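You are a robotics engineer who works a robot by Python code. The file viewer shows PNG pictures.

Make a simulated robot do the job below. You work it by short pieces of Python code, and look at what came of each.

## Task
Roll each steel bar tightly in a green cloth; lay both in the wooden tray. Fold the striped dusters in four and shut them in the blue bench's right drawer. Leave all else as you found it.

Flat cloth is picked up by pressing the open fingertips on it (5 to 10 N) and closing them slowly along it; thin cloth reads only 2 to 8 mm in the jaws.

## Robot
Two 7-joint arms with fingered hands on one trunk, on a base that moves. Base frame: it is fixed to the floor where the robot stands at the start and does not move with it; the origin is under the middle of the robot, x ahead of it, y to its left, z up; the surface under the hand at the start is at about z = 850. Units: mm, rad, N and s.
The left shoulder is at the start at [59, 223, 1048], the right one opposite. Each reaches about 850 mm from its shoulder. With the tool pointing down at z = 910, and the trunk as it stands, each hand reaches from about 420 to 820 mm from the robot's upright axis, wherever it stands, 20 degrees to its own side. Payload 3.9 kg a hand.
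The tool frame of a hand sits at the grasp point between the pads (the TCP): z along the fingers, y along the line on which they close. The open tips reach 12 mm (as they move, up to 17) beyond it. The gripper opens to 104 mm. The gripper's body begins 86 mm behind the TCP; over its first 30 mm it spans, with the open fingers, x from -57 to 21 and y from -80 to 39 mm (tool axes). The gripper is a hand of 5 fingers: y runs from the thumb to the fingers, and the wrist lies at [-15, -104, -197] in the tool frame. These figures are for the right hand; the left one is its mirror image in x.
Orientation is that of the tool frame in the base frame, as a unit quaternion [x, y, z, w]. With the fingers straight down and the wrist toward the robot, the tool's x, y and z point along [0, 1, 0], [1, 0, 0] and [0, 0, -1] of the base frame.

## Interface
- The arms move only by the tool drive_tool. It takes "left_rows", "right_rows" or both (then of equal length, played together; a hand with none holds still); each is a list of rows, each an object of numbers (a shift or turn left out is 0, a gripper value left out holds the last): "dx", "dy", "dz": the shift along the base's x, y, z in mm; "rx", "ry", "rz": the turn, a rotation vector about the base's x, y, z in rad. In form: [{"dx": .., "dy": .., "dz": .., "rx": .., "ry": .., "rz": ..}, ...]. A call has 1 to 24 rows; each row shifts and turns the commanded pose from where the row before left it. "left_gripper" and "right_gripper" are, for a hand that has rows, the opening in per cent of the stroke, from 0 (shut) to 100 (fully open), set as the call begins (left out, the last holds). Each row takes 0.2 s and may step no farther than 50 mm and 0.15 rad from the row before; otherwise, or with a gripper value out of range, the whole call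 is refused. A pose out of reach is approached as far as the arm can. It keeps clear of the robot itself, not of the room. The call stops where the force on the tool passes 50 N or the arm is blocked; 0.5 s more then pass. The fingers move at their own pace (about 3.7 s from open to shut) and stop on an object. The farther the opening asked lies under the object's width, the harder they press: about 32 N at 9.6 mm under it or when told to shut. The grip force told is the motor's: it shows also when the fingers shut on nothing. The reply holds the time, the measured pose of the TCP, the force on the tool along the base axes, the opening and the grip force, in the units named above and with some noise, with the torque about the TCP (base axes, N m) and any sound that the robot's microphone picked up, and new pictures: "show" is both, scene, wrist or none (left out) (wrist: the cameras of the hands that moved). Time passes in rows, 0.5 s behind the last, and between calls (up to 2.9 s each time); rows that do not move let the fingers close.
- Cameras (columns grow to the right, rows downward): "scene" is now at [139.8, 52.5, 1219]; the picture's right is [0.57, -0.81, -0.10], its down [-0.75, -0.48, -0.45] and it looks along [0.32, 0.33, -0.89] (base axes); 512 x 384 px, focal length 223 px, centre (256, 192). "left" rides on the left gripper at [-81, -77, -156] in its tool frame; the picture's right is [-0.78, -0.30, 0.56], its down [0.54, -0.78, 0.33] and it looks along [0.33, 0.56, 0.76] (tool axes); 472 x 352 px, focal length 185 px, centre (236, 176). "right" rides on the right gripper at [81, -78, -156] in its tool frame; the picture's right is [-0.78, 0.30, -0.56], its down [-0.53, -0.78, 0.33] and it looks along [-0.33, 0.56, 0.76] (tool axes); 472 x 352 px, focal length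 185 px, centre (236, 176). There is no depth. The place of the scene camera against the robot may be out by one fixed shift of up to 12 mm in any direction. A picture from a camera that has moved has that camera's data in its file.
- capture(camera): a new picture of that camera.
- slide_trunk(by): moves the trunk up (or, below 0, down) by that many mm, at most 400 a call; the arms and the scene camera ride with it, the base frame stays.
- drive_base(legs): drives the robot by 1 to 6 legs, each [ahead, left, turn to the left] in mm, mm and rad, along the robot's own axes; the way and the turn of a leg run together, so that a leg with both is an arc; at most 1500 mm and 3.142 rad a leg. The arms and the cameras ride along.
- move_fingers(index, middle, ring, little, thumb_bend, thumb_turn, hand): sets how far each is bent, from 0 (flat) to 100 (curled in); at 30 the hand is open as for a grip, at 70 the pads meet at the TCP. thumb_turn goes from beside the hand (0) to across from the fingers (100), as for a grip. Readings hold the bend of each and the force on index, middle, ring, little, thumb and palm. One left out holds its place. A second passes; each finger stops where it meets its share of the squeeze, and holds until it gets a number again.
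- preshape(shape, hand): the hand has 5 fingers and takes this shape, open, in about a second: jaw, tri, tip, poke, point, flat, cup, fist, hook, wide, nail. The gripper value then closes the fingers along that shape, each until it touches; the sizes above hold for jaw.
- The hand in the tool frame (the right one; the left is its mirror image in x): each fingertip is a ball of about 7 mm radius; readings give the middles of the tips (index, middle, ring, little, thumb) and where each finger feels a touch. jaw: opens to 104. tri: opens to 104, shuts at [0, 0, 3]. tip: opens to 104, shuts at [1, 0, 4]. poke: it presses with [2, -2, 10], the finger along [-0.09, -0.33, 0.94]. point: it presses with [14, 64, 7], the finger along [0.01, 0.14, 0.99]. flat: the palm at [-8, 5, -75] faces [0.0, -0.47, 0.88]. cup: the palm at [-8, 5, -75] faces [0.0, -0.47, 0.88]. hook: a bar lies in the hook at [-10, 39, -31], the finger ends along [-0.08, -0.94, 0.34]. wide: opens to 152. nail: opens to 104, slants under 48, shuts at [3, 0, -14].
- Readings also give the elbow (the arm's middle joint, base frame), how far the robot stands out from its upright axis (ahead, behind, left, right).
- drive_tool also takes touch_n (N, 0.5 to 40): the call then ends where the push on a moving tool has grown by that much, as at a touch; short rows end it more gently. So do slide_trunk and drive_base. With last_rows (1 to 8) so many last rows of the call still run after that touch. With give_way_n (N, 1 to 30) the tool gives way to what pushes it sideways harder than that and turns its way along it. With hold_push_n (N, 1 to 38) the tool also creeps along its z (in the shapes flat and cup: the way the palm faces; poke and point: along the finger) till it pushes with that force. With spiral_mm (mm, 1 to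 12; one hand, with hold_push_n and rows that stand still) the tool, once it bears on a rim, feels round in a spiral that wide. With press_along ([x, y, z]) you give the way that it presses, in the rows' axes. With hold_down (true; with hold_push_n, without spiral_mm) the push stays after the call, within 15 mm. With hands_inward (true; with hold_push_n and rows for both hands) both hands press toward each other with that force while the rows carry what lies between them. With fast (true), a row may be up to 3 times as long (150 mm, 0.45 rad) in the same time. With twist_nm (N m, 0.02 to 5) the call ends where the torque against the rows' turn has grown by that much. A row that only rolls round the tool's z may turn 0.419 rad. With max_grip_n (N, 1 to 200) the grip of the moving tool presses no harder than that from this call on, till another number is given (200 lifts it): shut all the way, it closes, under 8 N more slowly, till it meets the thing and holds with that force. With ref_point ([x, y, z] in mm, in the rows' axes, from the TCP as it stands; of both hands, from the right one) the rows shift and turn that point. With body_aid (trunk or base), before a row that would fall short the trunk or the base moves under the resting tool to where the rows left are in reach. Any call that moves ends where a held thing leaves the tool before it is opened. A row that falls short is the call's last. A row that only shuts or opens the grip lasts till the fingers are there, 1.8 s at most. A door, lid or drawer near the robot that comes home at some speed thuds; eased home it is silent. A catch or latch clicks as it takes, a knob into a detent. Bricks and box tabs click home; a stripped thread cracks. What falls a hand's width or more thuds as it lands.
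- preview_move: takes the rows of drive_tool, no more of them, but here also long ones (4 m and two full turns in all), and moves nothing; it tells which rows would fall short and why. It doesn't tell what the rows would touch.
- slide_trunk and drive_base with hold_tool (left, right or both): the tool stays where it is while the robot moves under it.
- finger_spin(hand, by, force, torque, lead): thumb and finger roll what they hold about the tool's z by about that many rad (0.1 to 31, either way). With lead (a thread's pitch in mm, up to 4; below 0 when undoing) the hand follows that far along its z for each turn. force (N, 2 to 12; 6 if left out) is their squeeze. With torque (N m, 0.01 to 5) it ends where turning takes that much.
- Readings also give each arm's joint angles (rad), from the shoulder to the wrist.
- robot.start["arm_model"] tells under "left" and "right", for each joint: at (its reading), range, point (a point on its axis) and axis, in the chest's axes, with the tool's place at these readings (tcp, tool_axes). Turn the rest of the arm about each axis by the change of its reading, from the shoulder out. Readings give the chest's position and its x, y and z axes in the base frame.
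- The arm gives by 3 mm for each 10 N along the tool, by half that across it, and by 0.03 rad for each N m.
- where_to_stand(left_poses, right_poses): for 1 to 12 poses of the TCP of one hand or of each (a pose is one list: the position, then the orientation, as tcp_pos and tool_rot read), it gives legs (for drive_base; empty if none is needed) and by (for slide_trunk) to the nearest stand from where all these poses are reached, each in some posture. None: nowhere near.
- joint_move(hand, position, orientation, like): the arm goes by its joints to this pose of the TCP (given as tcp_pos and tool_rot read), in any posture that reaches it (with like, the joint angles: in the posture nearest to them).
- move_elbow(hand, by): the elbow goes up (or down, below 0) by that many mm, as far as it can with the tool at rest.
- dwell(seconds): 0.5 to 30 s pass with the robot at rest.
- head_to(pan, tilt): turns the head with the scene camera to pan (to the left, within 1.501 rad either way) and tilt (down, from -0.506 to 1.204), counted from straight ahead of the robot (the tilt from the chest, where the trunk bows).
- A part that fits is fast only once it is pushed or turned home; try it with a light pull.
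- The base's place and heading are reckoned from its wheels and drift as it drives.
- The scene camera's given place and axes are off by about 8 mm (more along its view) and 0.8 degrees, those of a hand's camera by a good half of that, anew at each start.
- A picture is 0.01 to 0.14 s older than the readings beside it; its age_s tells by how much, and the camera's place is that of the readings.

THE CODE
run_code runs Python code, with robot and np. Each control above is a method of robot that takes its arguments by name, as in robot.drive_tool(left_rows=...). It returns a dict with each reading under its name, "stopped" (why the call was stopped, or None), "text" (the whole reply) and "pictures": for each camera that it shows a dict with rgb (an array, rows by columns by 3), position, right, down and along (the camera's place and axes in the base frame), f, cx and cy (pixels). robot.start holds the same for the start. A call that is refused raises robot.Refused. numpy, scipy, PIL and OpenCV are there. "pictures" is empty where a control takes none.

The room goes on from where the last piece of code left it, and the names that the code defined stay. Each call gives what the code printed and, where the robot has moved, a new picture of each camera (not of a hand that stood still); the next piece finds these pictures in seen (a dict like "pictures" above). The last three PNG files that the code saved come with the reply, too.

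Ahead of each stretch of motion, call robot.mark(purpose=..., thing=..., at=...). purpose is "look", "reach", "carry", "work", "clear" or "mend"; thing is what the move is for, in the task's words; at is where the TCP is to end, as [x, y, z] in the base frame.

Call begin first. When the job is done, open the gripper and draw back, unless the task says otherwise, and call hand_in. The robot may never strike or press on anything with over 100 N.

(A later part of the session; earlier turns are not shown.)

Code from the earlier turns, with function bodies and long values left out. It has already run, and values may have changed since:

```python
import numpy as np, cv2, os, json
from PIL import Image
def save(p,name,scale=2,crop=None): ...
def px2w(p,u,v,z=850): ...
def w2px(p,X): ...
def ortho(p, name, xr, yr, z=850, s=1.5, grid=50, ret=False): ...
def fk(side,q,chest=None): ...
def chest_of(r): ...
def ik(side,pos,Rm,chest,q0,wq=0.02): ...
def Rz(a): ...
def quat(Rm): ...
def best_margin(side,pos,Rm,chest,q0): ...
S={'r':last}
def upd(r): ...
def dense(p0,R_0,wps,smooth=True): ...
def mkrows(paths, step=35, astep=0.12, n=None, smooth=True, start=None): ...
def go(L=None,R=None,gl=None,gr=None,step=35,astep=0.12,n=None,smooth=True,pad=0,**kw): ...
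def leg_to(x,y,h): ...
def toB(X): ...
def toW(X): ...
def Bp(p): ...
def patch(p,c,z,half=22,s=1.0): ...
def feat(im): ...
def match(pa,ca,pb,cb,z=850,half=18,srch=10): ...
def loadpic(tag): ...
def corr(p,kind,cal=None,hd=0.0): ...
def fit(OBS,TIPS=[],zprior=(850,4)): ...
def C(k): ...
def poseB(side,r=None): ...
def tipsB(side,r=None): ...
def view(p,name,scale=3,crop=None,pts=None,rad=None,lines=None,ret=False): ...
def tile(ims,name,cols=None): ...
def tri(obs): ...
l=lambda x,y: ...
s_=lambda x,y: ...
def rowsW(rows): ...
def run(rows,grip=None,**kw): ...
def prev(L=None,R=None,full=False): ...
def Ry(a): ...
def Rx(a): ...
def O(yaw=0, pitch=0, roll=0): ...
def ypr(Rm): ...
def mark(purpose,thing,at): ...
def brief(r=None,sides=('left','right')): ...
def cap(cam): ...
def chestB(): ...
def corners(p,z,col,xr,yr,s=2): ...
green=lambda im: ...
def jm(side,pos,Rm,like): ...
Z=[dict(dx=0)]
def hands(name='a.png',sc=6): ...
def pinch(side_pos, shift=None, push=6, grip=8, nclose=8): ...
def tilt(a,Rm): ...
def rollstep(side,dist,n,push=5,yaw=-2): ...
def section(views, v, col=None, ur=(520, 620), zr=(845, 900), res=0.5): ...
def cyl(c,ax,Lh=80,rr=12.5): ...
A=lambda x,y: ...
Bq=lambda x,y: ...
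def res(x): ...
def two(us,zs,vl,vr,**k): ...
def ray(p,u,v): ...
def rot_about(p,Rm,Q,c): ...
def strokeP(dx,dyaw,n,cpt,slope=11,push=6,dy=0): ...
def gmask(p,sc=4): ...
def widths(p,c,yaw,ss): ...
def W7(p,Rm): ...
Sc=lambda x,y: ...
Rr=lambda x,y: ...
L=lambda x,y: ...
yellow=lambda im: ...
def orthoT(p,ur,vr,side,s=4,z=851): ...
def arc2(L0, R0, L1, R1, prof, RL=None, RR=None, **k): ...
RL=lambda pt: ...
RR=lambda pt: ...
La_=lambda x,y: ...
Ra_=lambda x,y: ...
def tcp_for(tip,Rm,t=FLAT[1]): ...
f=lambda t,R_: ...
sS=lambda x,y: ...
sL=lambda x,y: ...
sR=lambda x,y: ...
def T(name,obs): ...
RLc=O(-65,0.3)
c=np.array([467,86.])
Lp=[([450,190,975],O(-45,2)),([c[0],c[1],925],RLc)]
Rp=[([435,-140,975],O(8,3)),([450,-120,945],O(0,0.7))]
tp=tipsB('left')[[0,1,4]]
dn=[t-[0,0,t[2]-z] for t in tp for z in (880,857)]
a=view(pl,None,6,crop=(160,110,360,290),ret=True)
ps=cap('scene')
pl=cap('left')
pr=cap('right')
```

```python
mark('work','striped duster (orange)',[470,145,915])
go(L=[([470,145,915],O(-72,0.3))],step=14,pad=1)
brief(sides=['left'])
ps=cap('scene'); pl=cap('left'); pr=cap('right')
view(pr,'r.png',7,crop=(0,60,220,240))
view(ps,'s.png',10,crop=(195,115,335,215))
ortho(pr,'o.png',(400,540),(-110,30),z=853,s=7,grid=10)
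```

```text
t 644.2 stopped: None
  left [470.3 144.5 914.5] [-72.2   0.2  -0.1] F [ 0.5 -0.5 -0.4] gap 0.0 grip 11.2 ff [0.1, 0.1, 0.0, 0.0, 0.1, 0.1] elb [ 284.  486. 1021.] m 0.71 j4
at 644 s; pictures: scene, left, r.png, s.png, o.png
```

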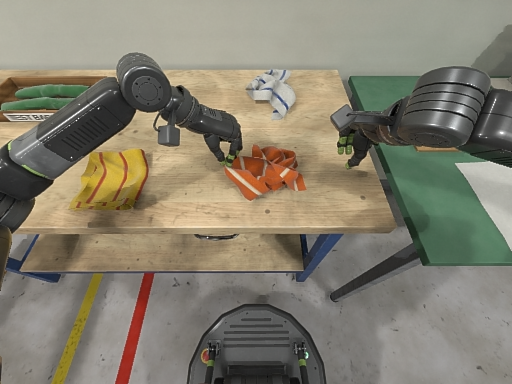

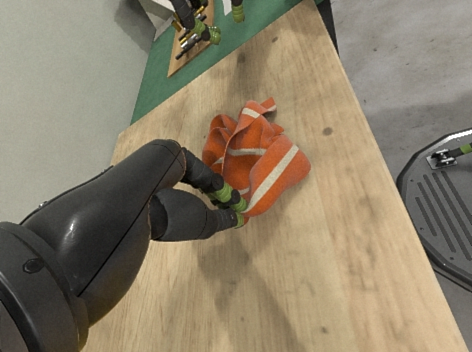

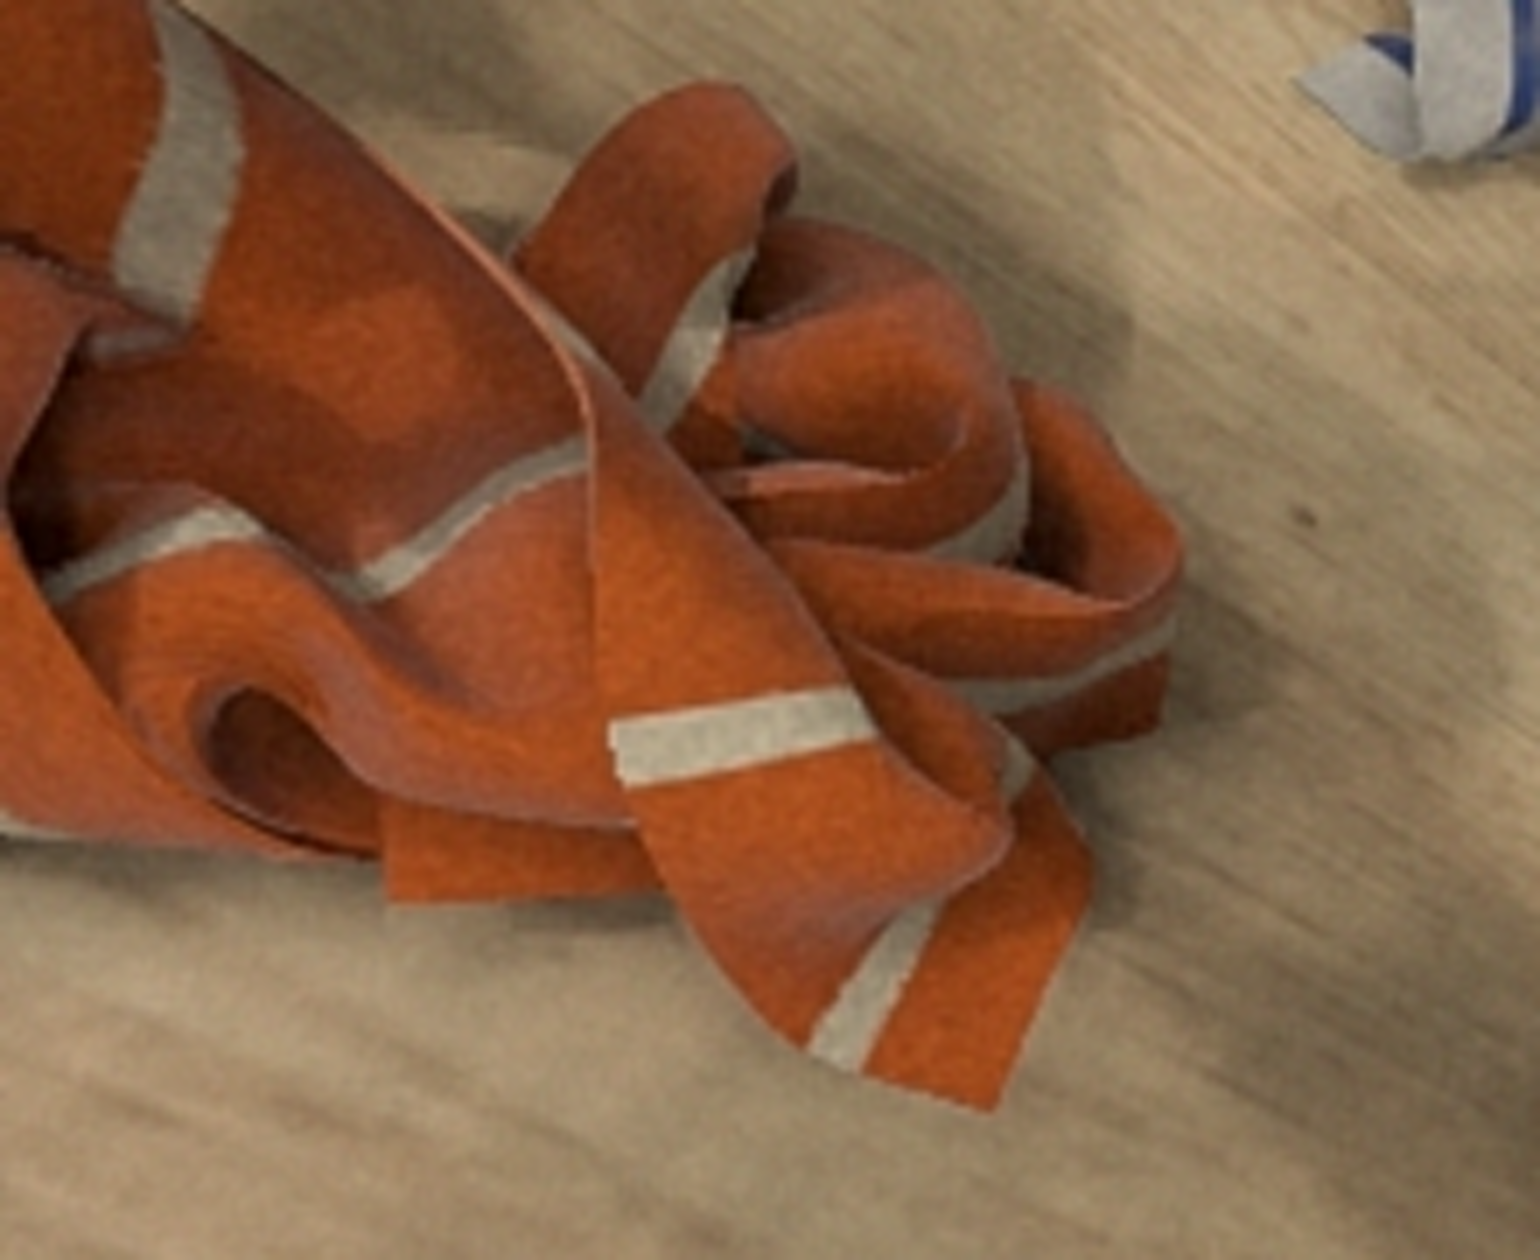

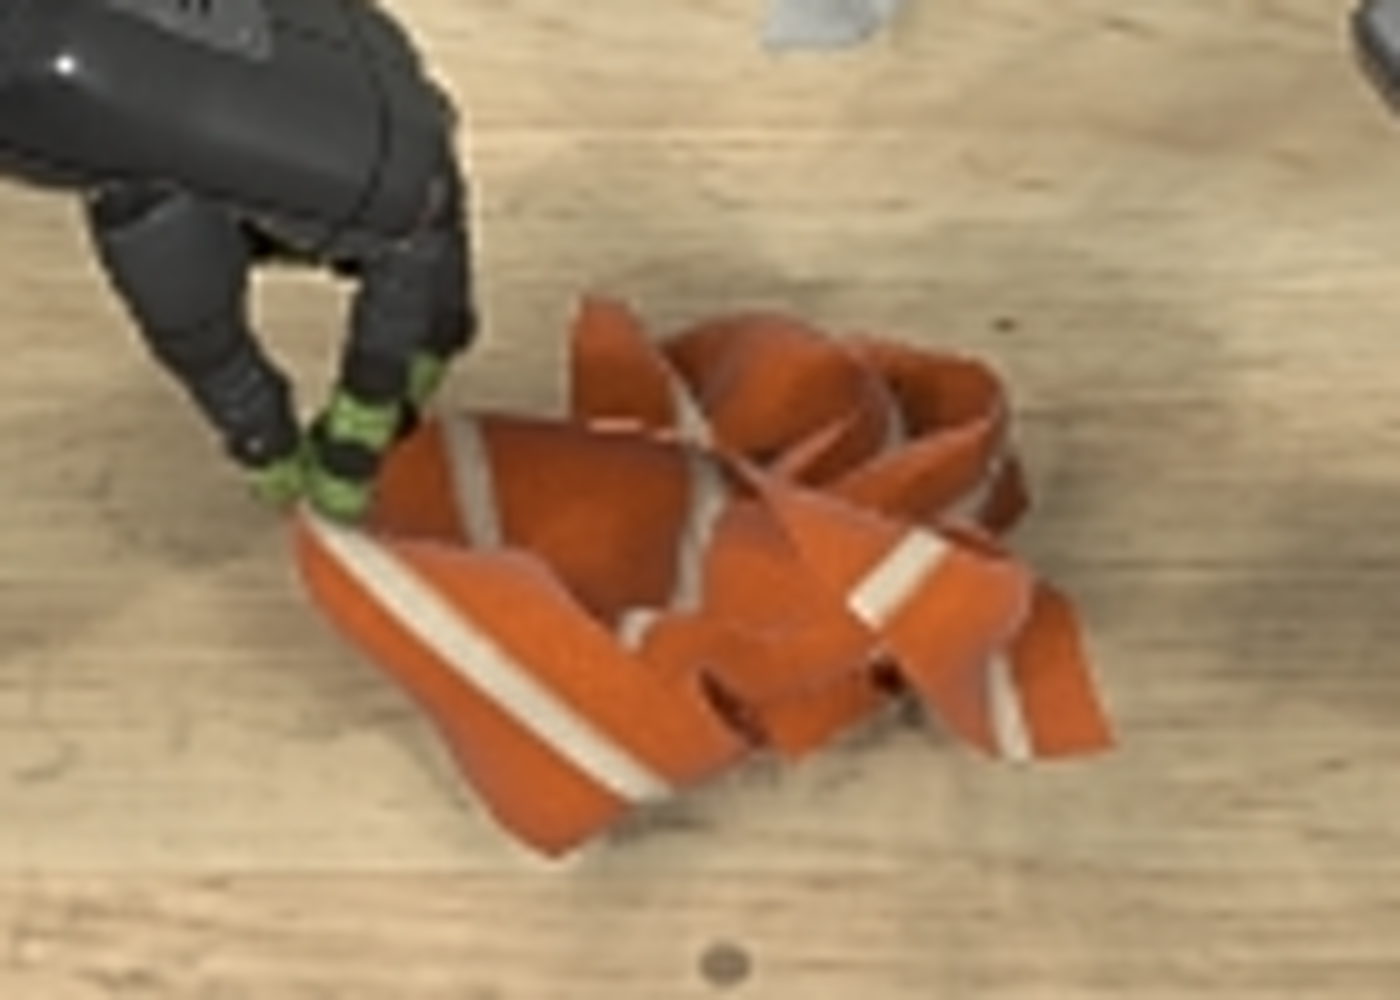

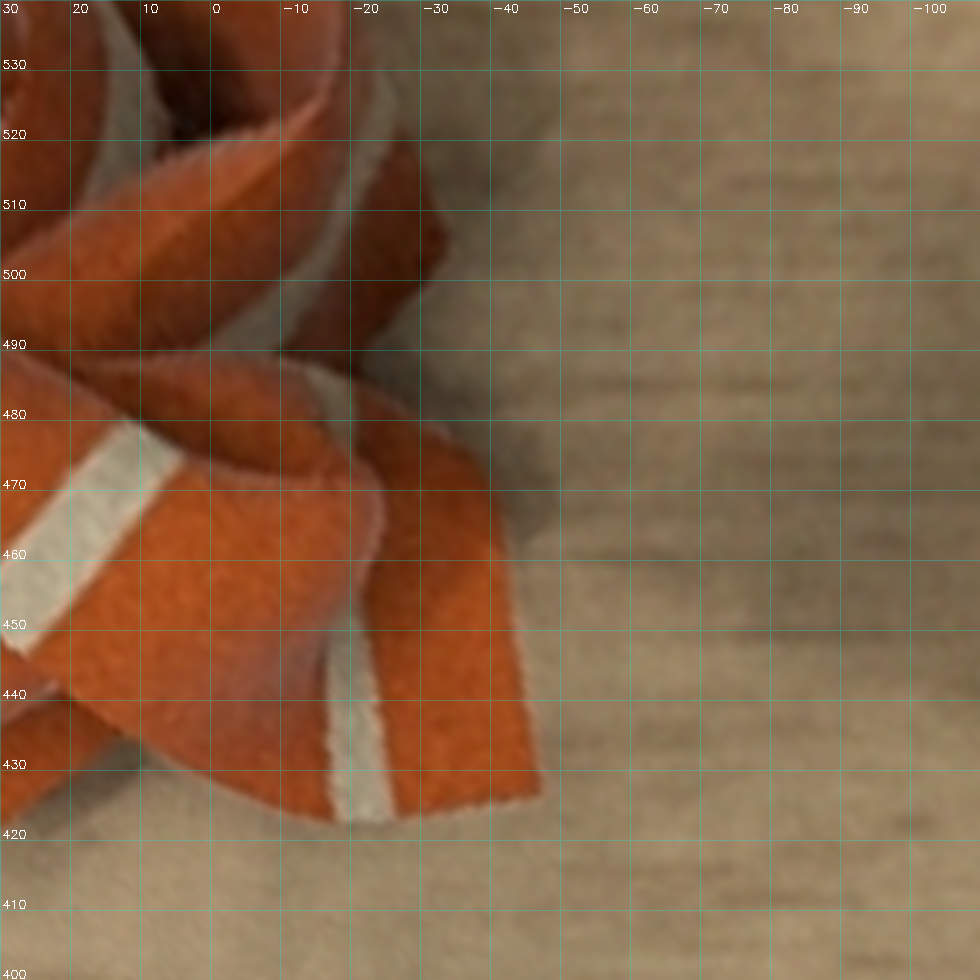

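```python
print(tri([(ps,(298,174)),(pr,(144,179.3))])[0], tri([(ps,(195+111.5,115+74.5)),(pr,(997/7,60+1110/7))])[0])
RRc=O(8,0.7)
mark('reach','striped duster (orange)',[447,-33,860])
go(R=[([449,-70,905],RRc),([449,-54,876],RRc),([448,-34,869],RRc)],gr=20,step=20,pad=2)
brief(sides=['right']); print(tipsB('right').round(1))
ps=cap('scene'); pr=cap('right')
tp=tipsB('right')[[0,1,4]]; dn=[t-[0,0,t[2]-852] for t in tp]
view(pr,'r.png',8,crop=(130,140,310,290),pts=dn,rad=4)
view(ps,'s.png',10,crop=(225,125,345,215),pts=dn,rad=4)
```

```text
[460.41981169 -25.71852425 875.58825008] [426.74462366 -47.43148863 855.47787414]
t 646.1 stopped: None
  right [447.  -33.6 869.2] [ 7.9  0.8 -0.3] F [0.  0.  0.1] gap 20.4 grip 0.2 ff [0.0, 0.0, 0.0, 0.1, 0.0, 0.1] elb [ 277. -358. 1061.] m 0.32 j4
[[462.2 -23.1 865. ]
 [466.  -40.1 866.1]
 [443.4 -58.7 923.9]
 [442.8 -69.9 930.4]
 [428.4 -36.6 866.2]]
at 646 s; pictures: scene, right, r.png, s.png
```

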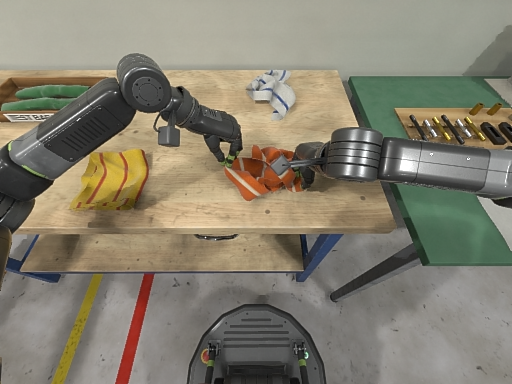

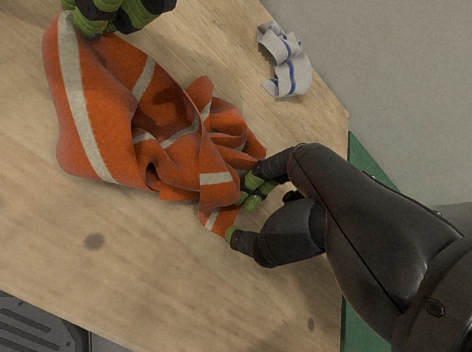

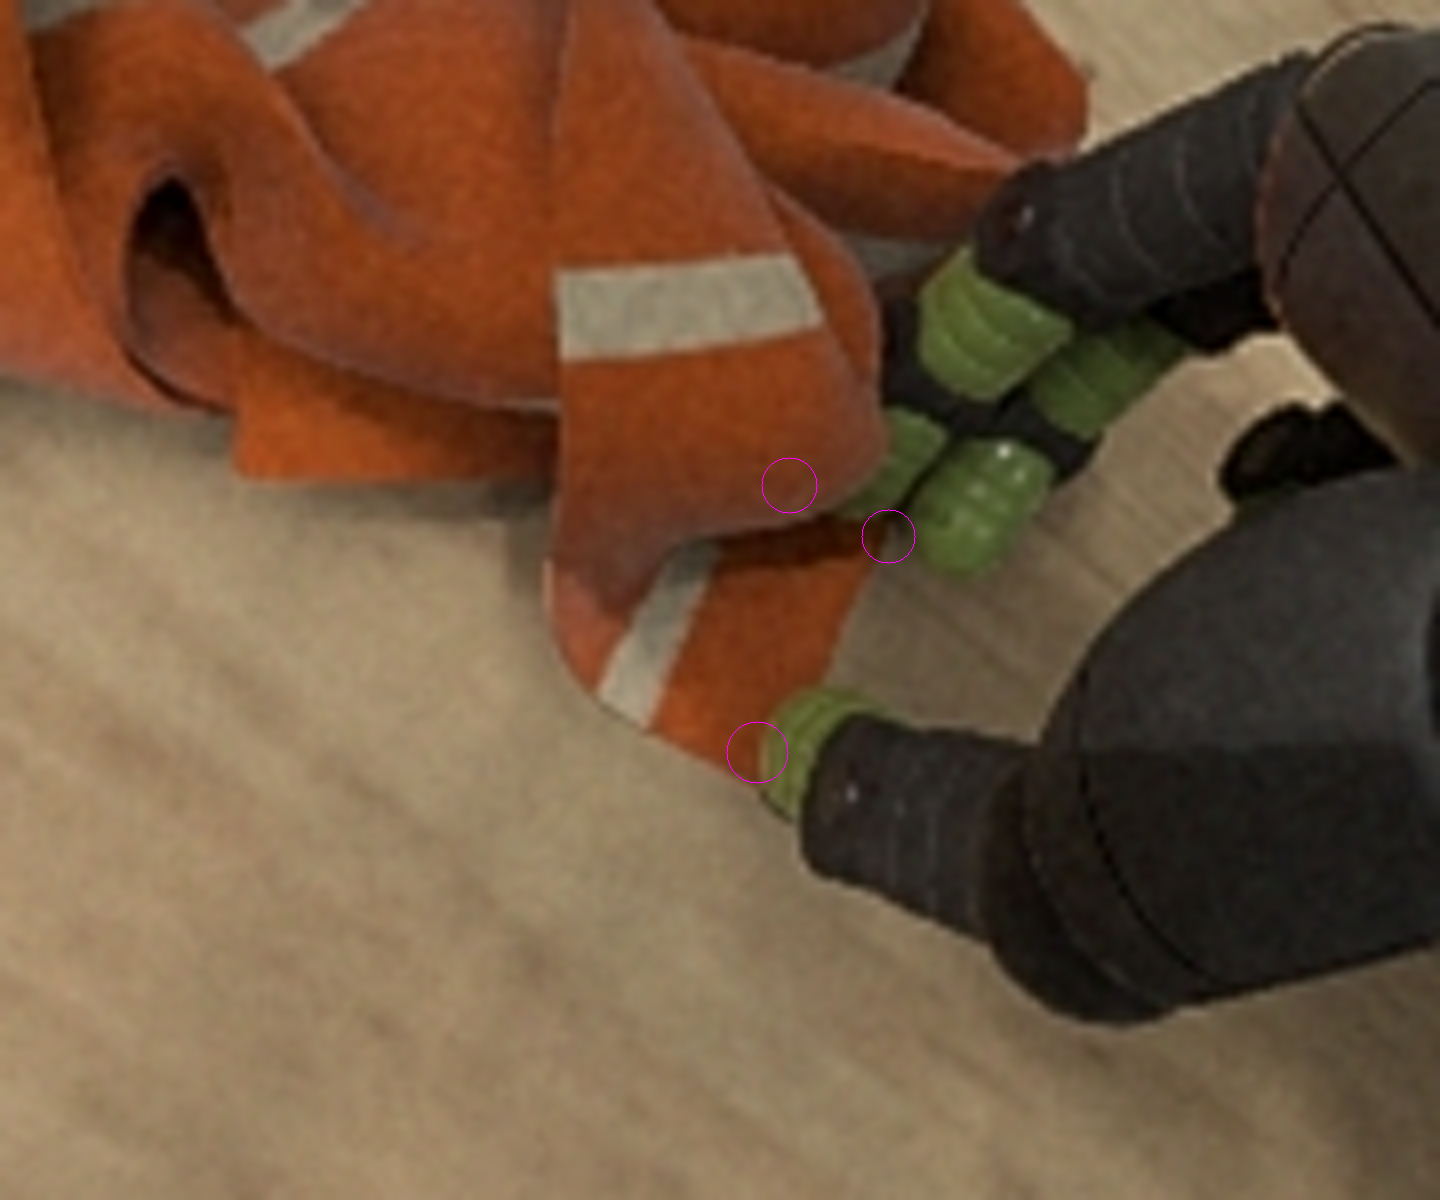

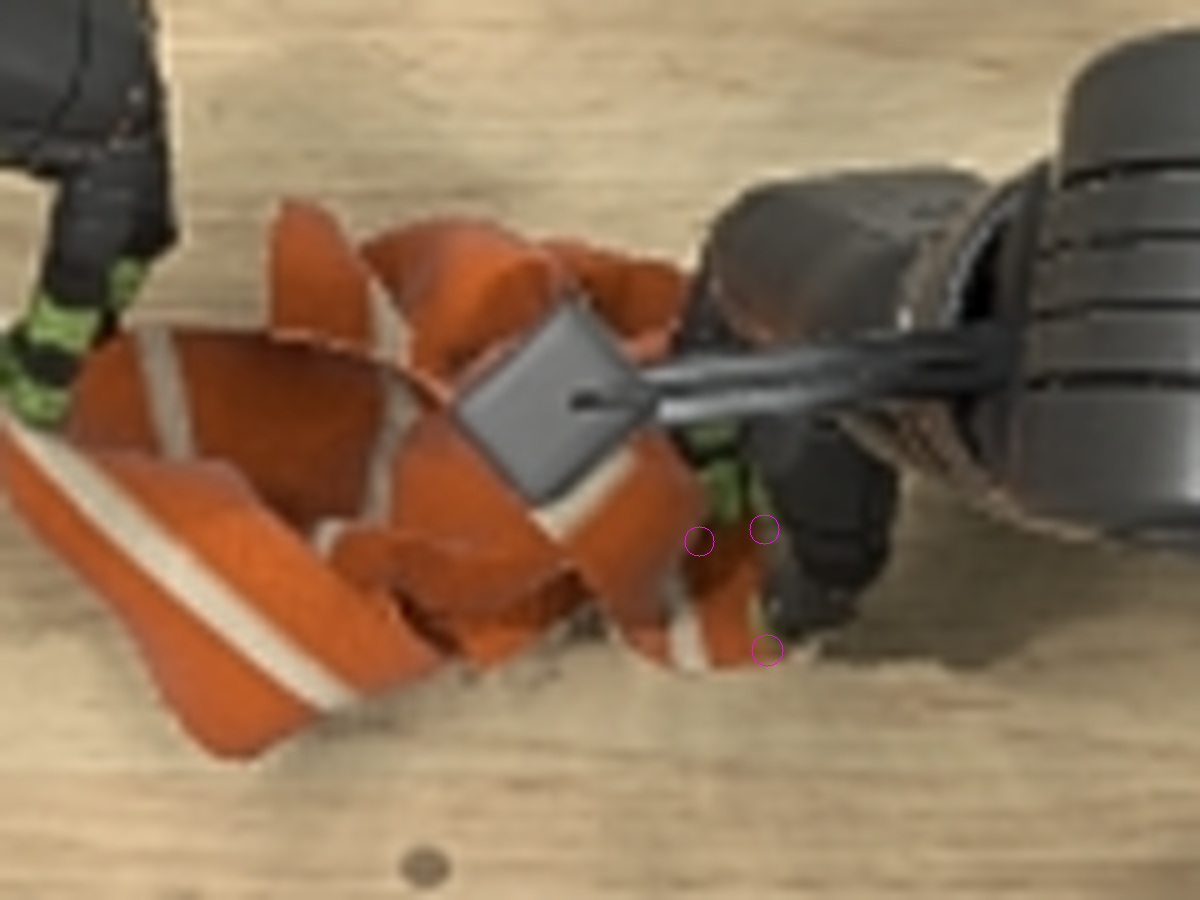

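```python
go(R=[([449,-32,865],RRc)])
pinch({'right':(6,1)},push=6,grip=11)
ps=cap('scene'); pr=cap('right')
a=view(pr,None,5,crop=(130,130,310,290),ret=True)
mark('work','striped duster (orange)',[455,-50,915])
go(R=[([455,-34,880],RRc),([455,-55,915],RRc)],step=14,pad=1)
brief()
ps=cap('scene'); pl=cap('left'); pr=cap('right')
tile([a,view(pr,None,5,crop=(130,130,310,290),ret=True)],'t.png')
view(pl,'l.png',6,crop=(150,40,360,260))
```

```text
t 650.0 stopped: None
  right [455.4 -30.6 861.6] [7.9 0.9 0.2] F [-0.7 -0.4  4.9] gap 0.0 grip 11.0 ff [0.0, 0.0, 0.0, 0.0, 0.0, 0.1] elb [ 279. -355. 1056.] m 0.36 j4
  tips right [[7.8, 0.8, 4.3], [-7.6, 2.2, 3.2], [-24.9, -7.2, -62.6], [-36.2, -6.9, -67.8], [-0.4, -4.3, 2.1]]
t 651.7 stopped: None
  left [470.  145.  914.6] [-72.2   0.3  -0.1] F [ 0.4 -0.2 -0.2] gap 0.0 grip 11.2 ff [0.0, 0.0, 0.0, 0.1, 0.0, 0.0] elb [ 284.  486. 1022.] m 0.71 j4
  right [454.8 -55.  912.3] [ 8.5  0.6 -0.3] F [-0.1  0.   0.2] gap 0.0 grip 2.9 ff [0.0, 0.0, 0.1, 0.1, 0.1, 0.0] elb [ 267. -374. 1081.] m 0.32 j4
at 652 s; pictures: scene, right, t.png, l.png
```

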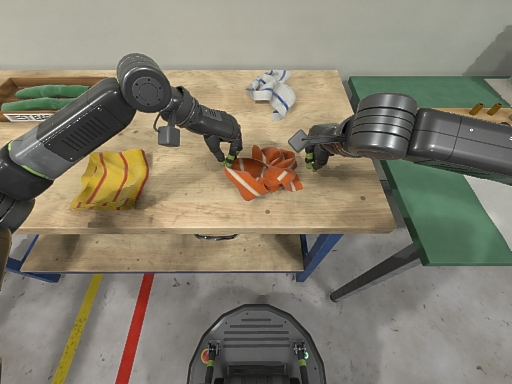

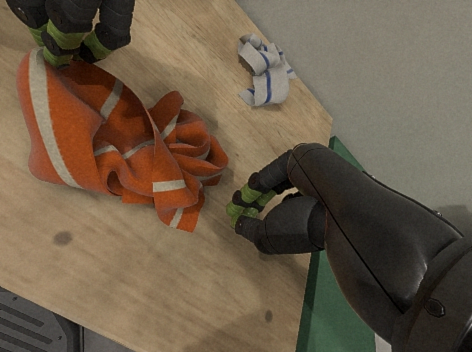

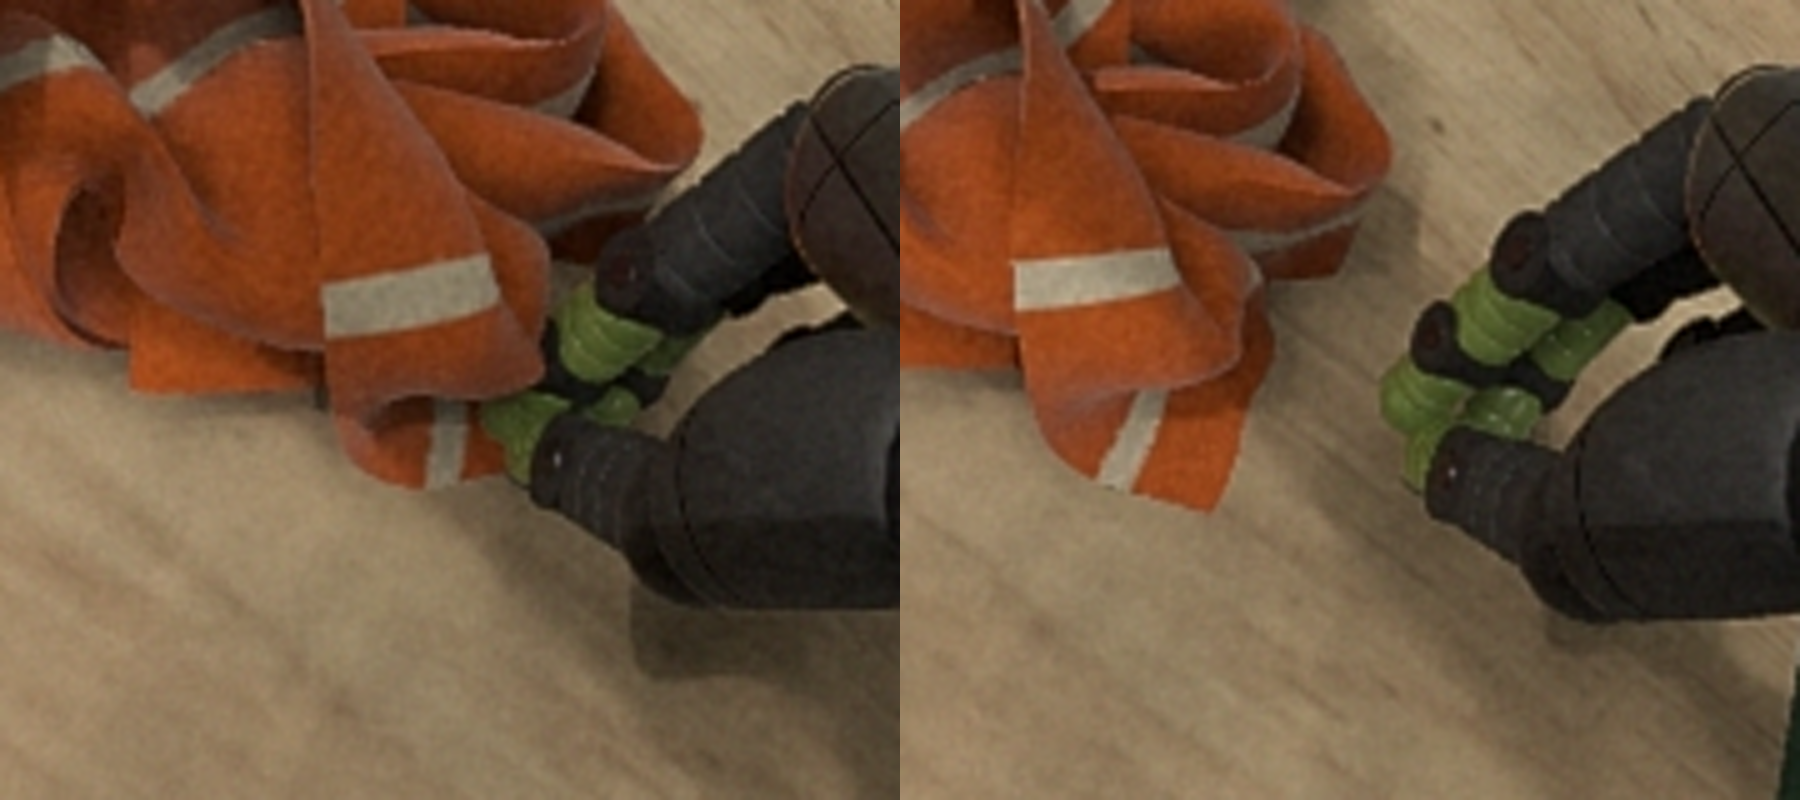

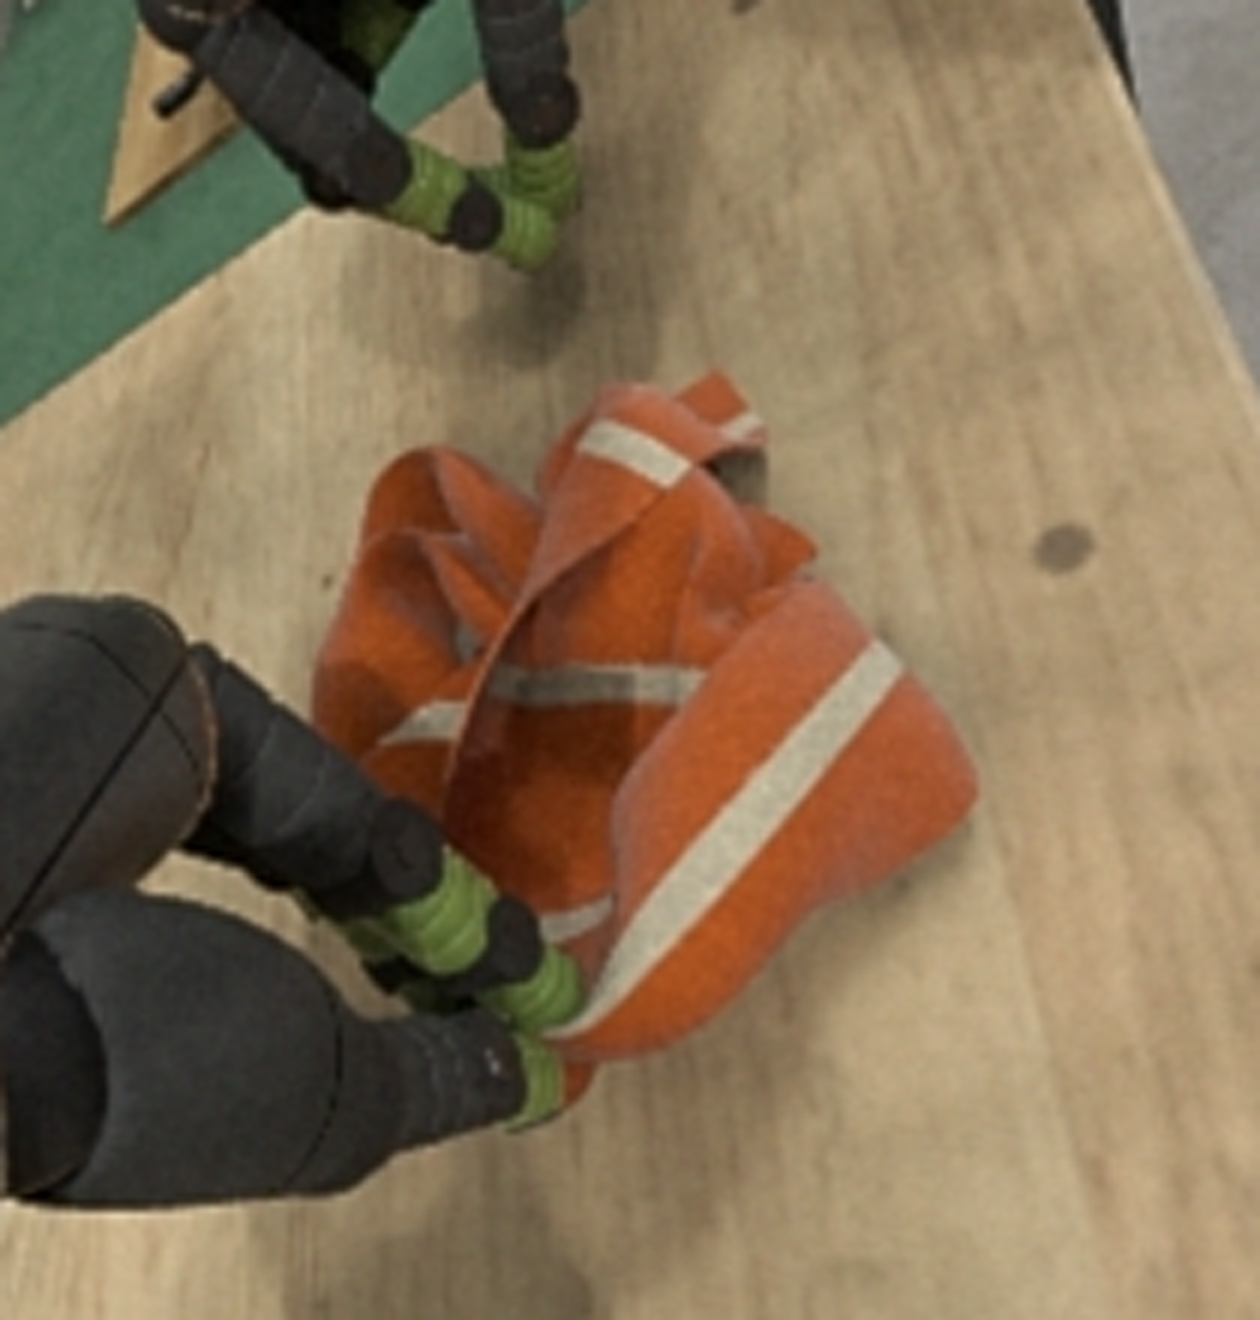

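```python
ortho(pr,'o.png',(400,540),(-110,30),z=853,s=7,grid=10)
ortho(ps,'o2.png',(360,600),(-110,180),z=853,s=5,grid=20)
```

```text
at 652 s; pictures: o.png, o2.png
```

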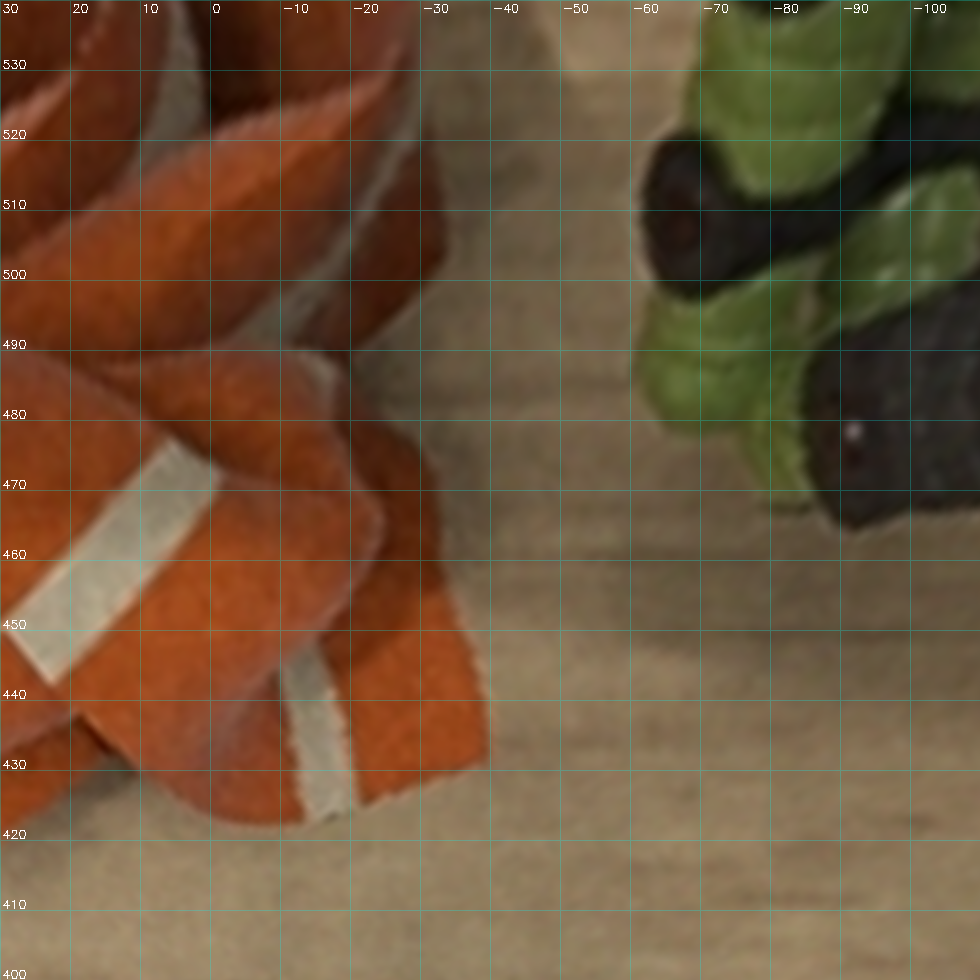

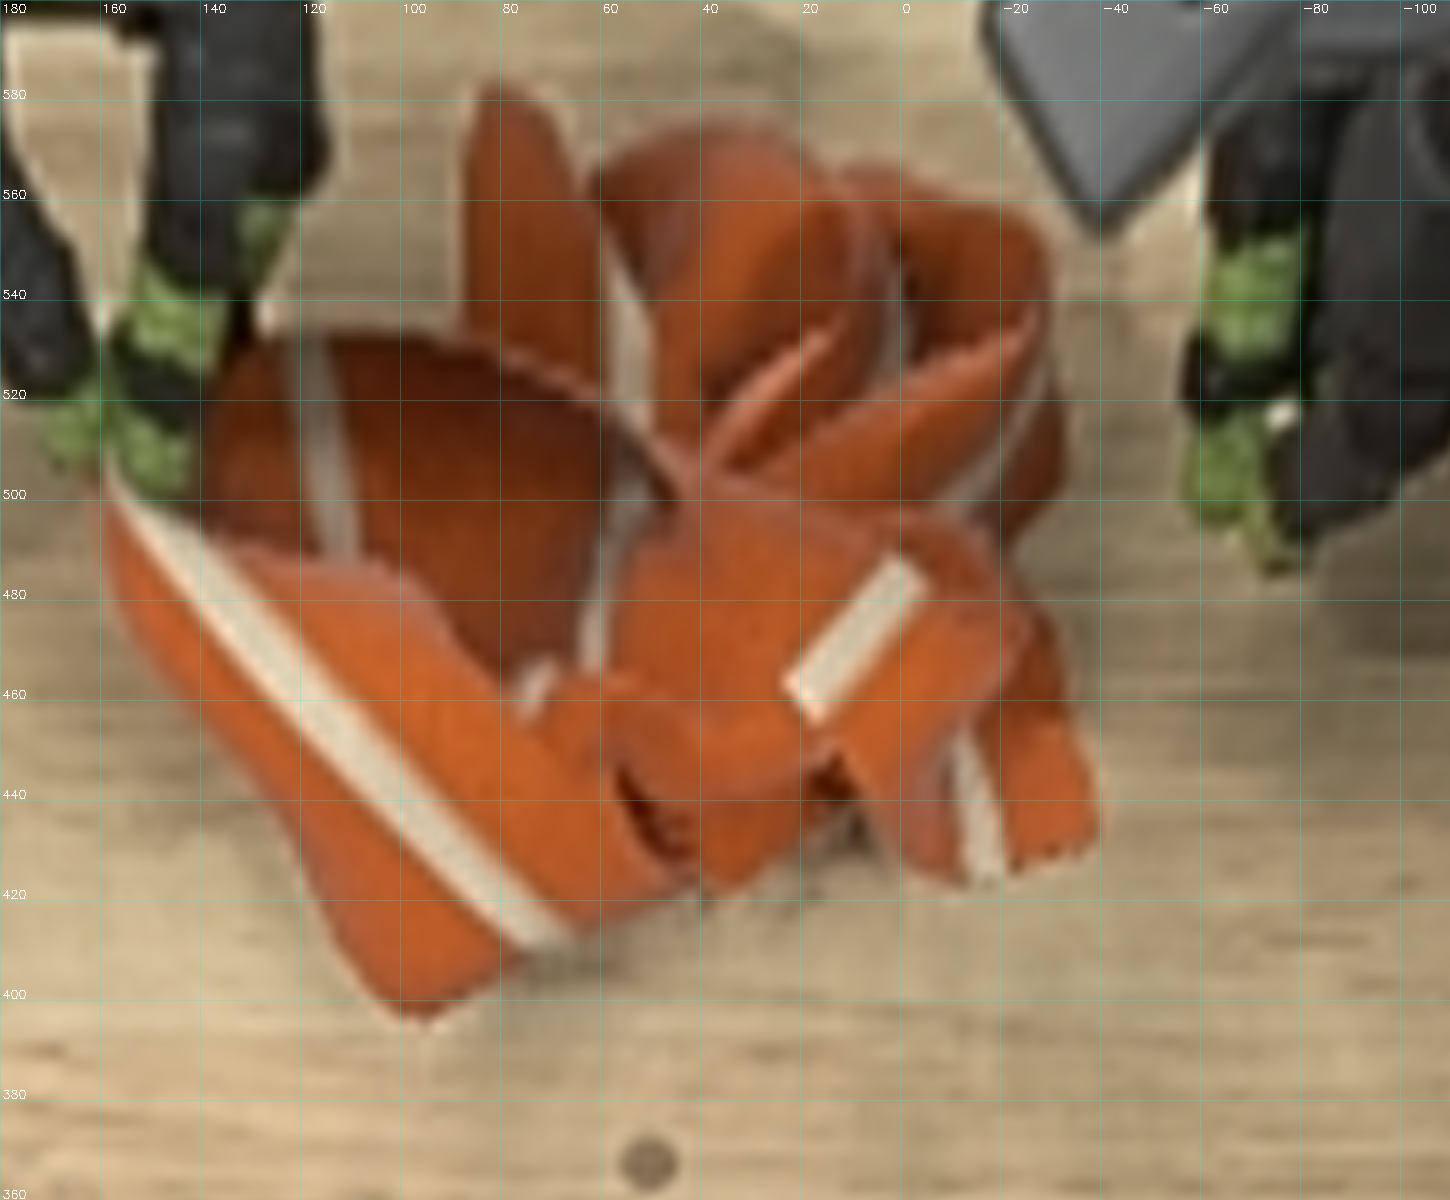

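```python
mark('mend','striped duster (orange)',[412,-88,862])
Rd=O(10,12)
go(R=[([440,-35,890],Rd),([437,-27,866],Rd)],step=20)
run({'right':Z*3},hold_push_n=4,press_along=[0,0,-1])
run({'right':[dict(dx=-3.6,dy=-8.5)]*7},hold_push_n=4,press_along=[0,0,-1])
brief(sides=['right'])
p,Rm=poseB('right',S['r'])
go(R=[(p+[0,0,12],None)])
go(R=[(p+[18,4,24],O(20,0.7))],gr=28,pad=3)
ps=cap('scene'); pl=cap('left'); pr=cap('right')
brief(sides=['right'])
Image.fromarray(orthoT(pr,(380,500),(-130,0),['right'],s=7,z=852)).save('o.png')
view(pr,'r.png',6,crop=(100,100,320,290))
view(pl,'l.png',8,crop=(190,50,340,200))
```

```text
t 656.6 stopped: None
  right [412.1 -86.7 862. ] [ 9.7 12.2  0.2] F [1.  2.6 4.5] gap 0.0 grip 11.0 ff [0.1, 0.1, 0.1, 0.1, 0.0, 0.0] elb [ 202. -420. 1051.] m 0.07 j4
t 659.0 stopped: None
  right [430.9 -82.4 886.3] [19.9  0.4  0.4] F [-0.  -0.1  0. ] gap 29.2 grip 0.0 ff [0.0, 0.0, 0.0, 0.0, 0.0, 0.0] elb [ 220. -414. 1080.] m 0.25 j4
at 659 s; pictures: scene, right, o.png, r.png, l.png
```

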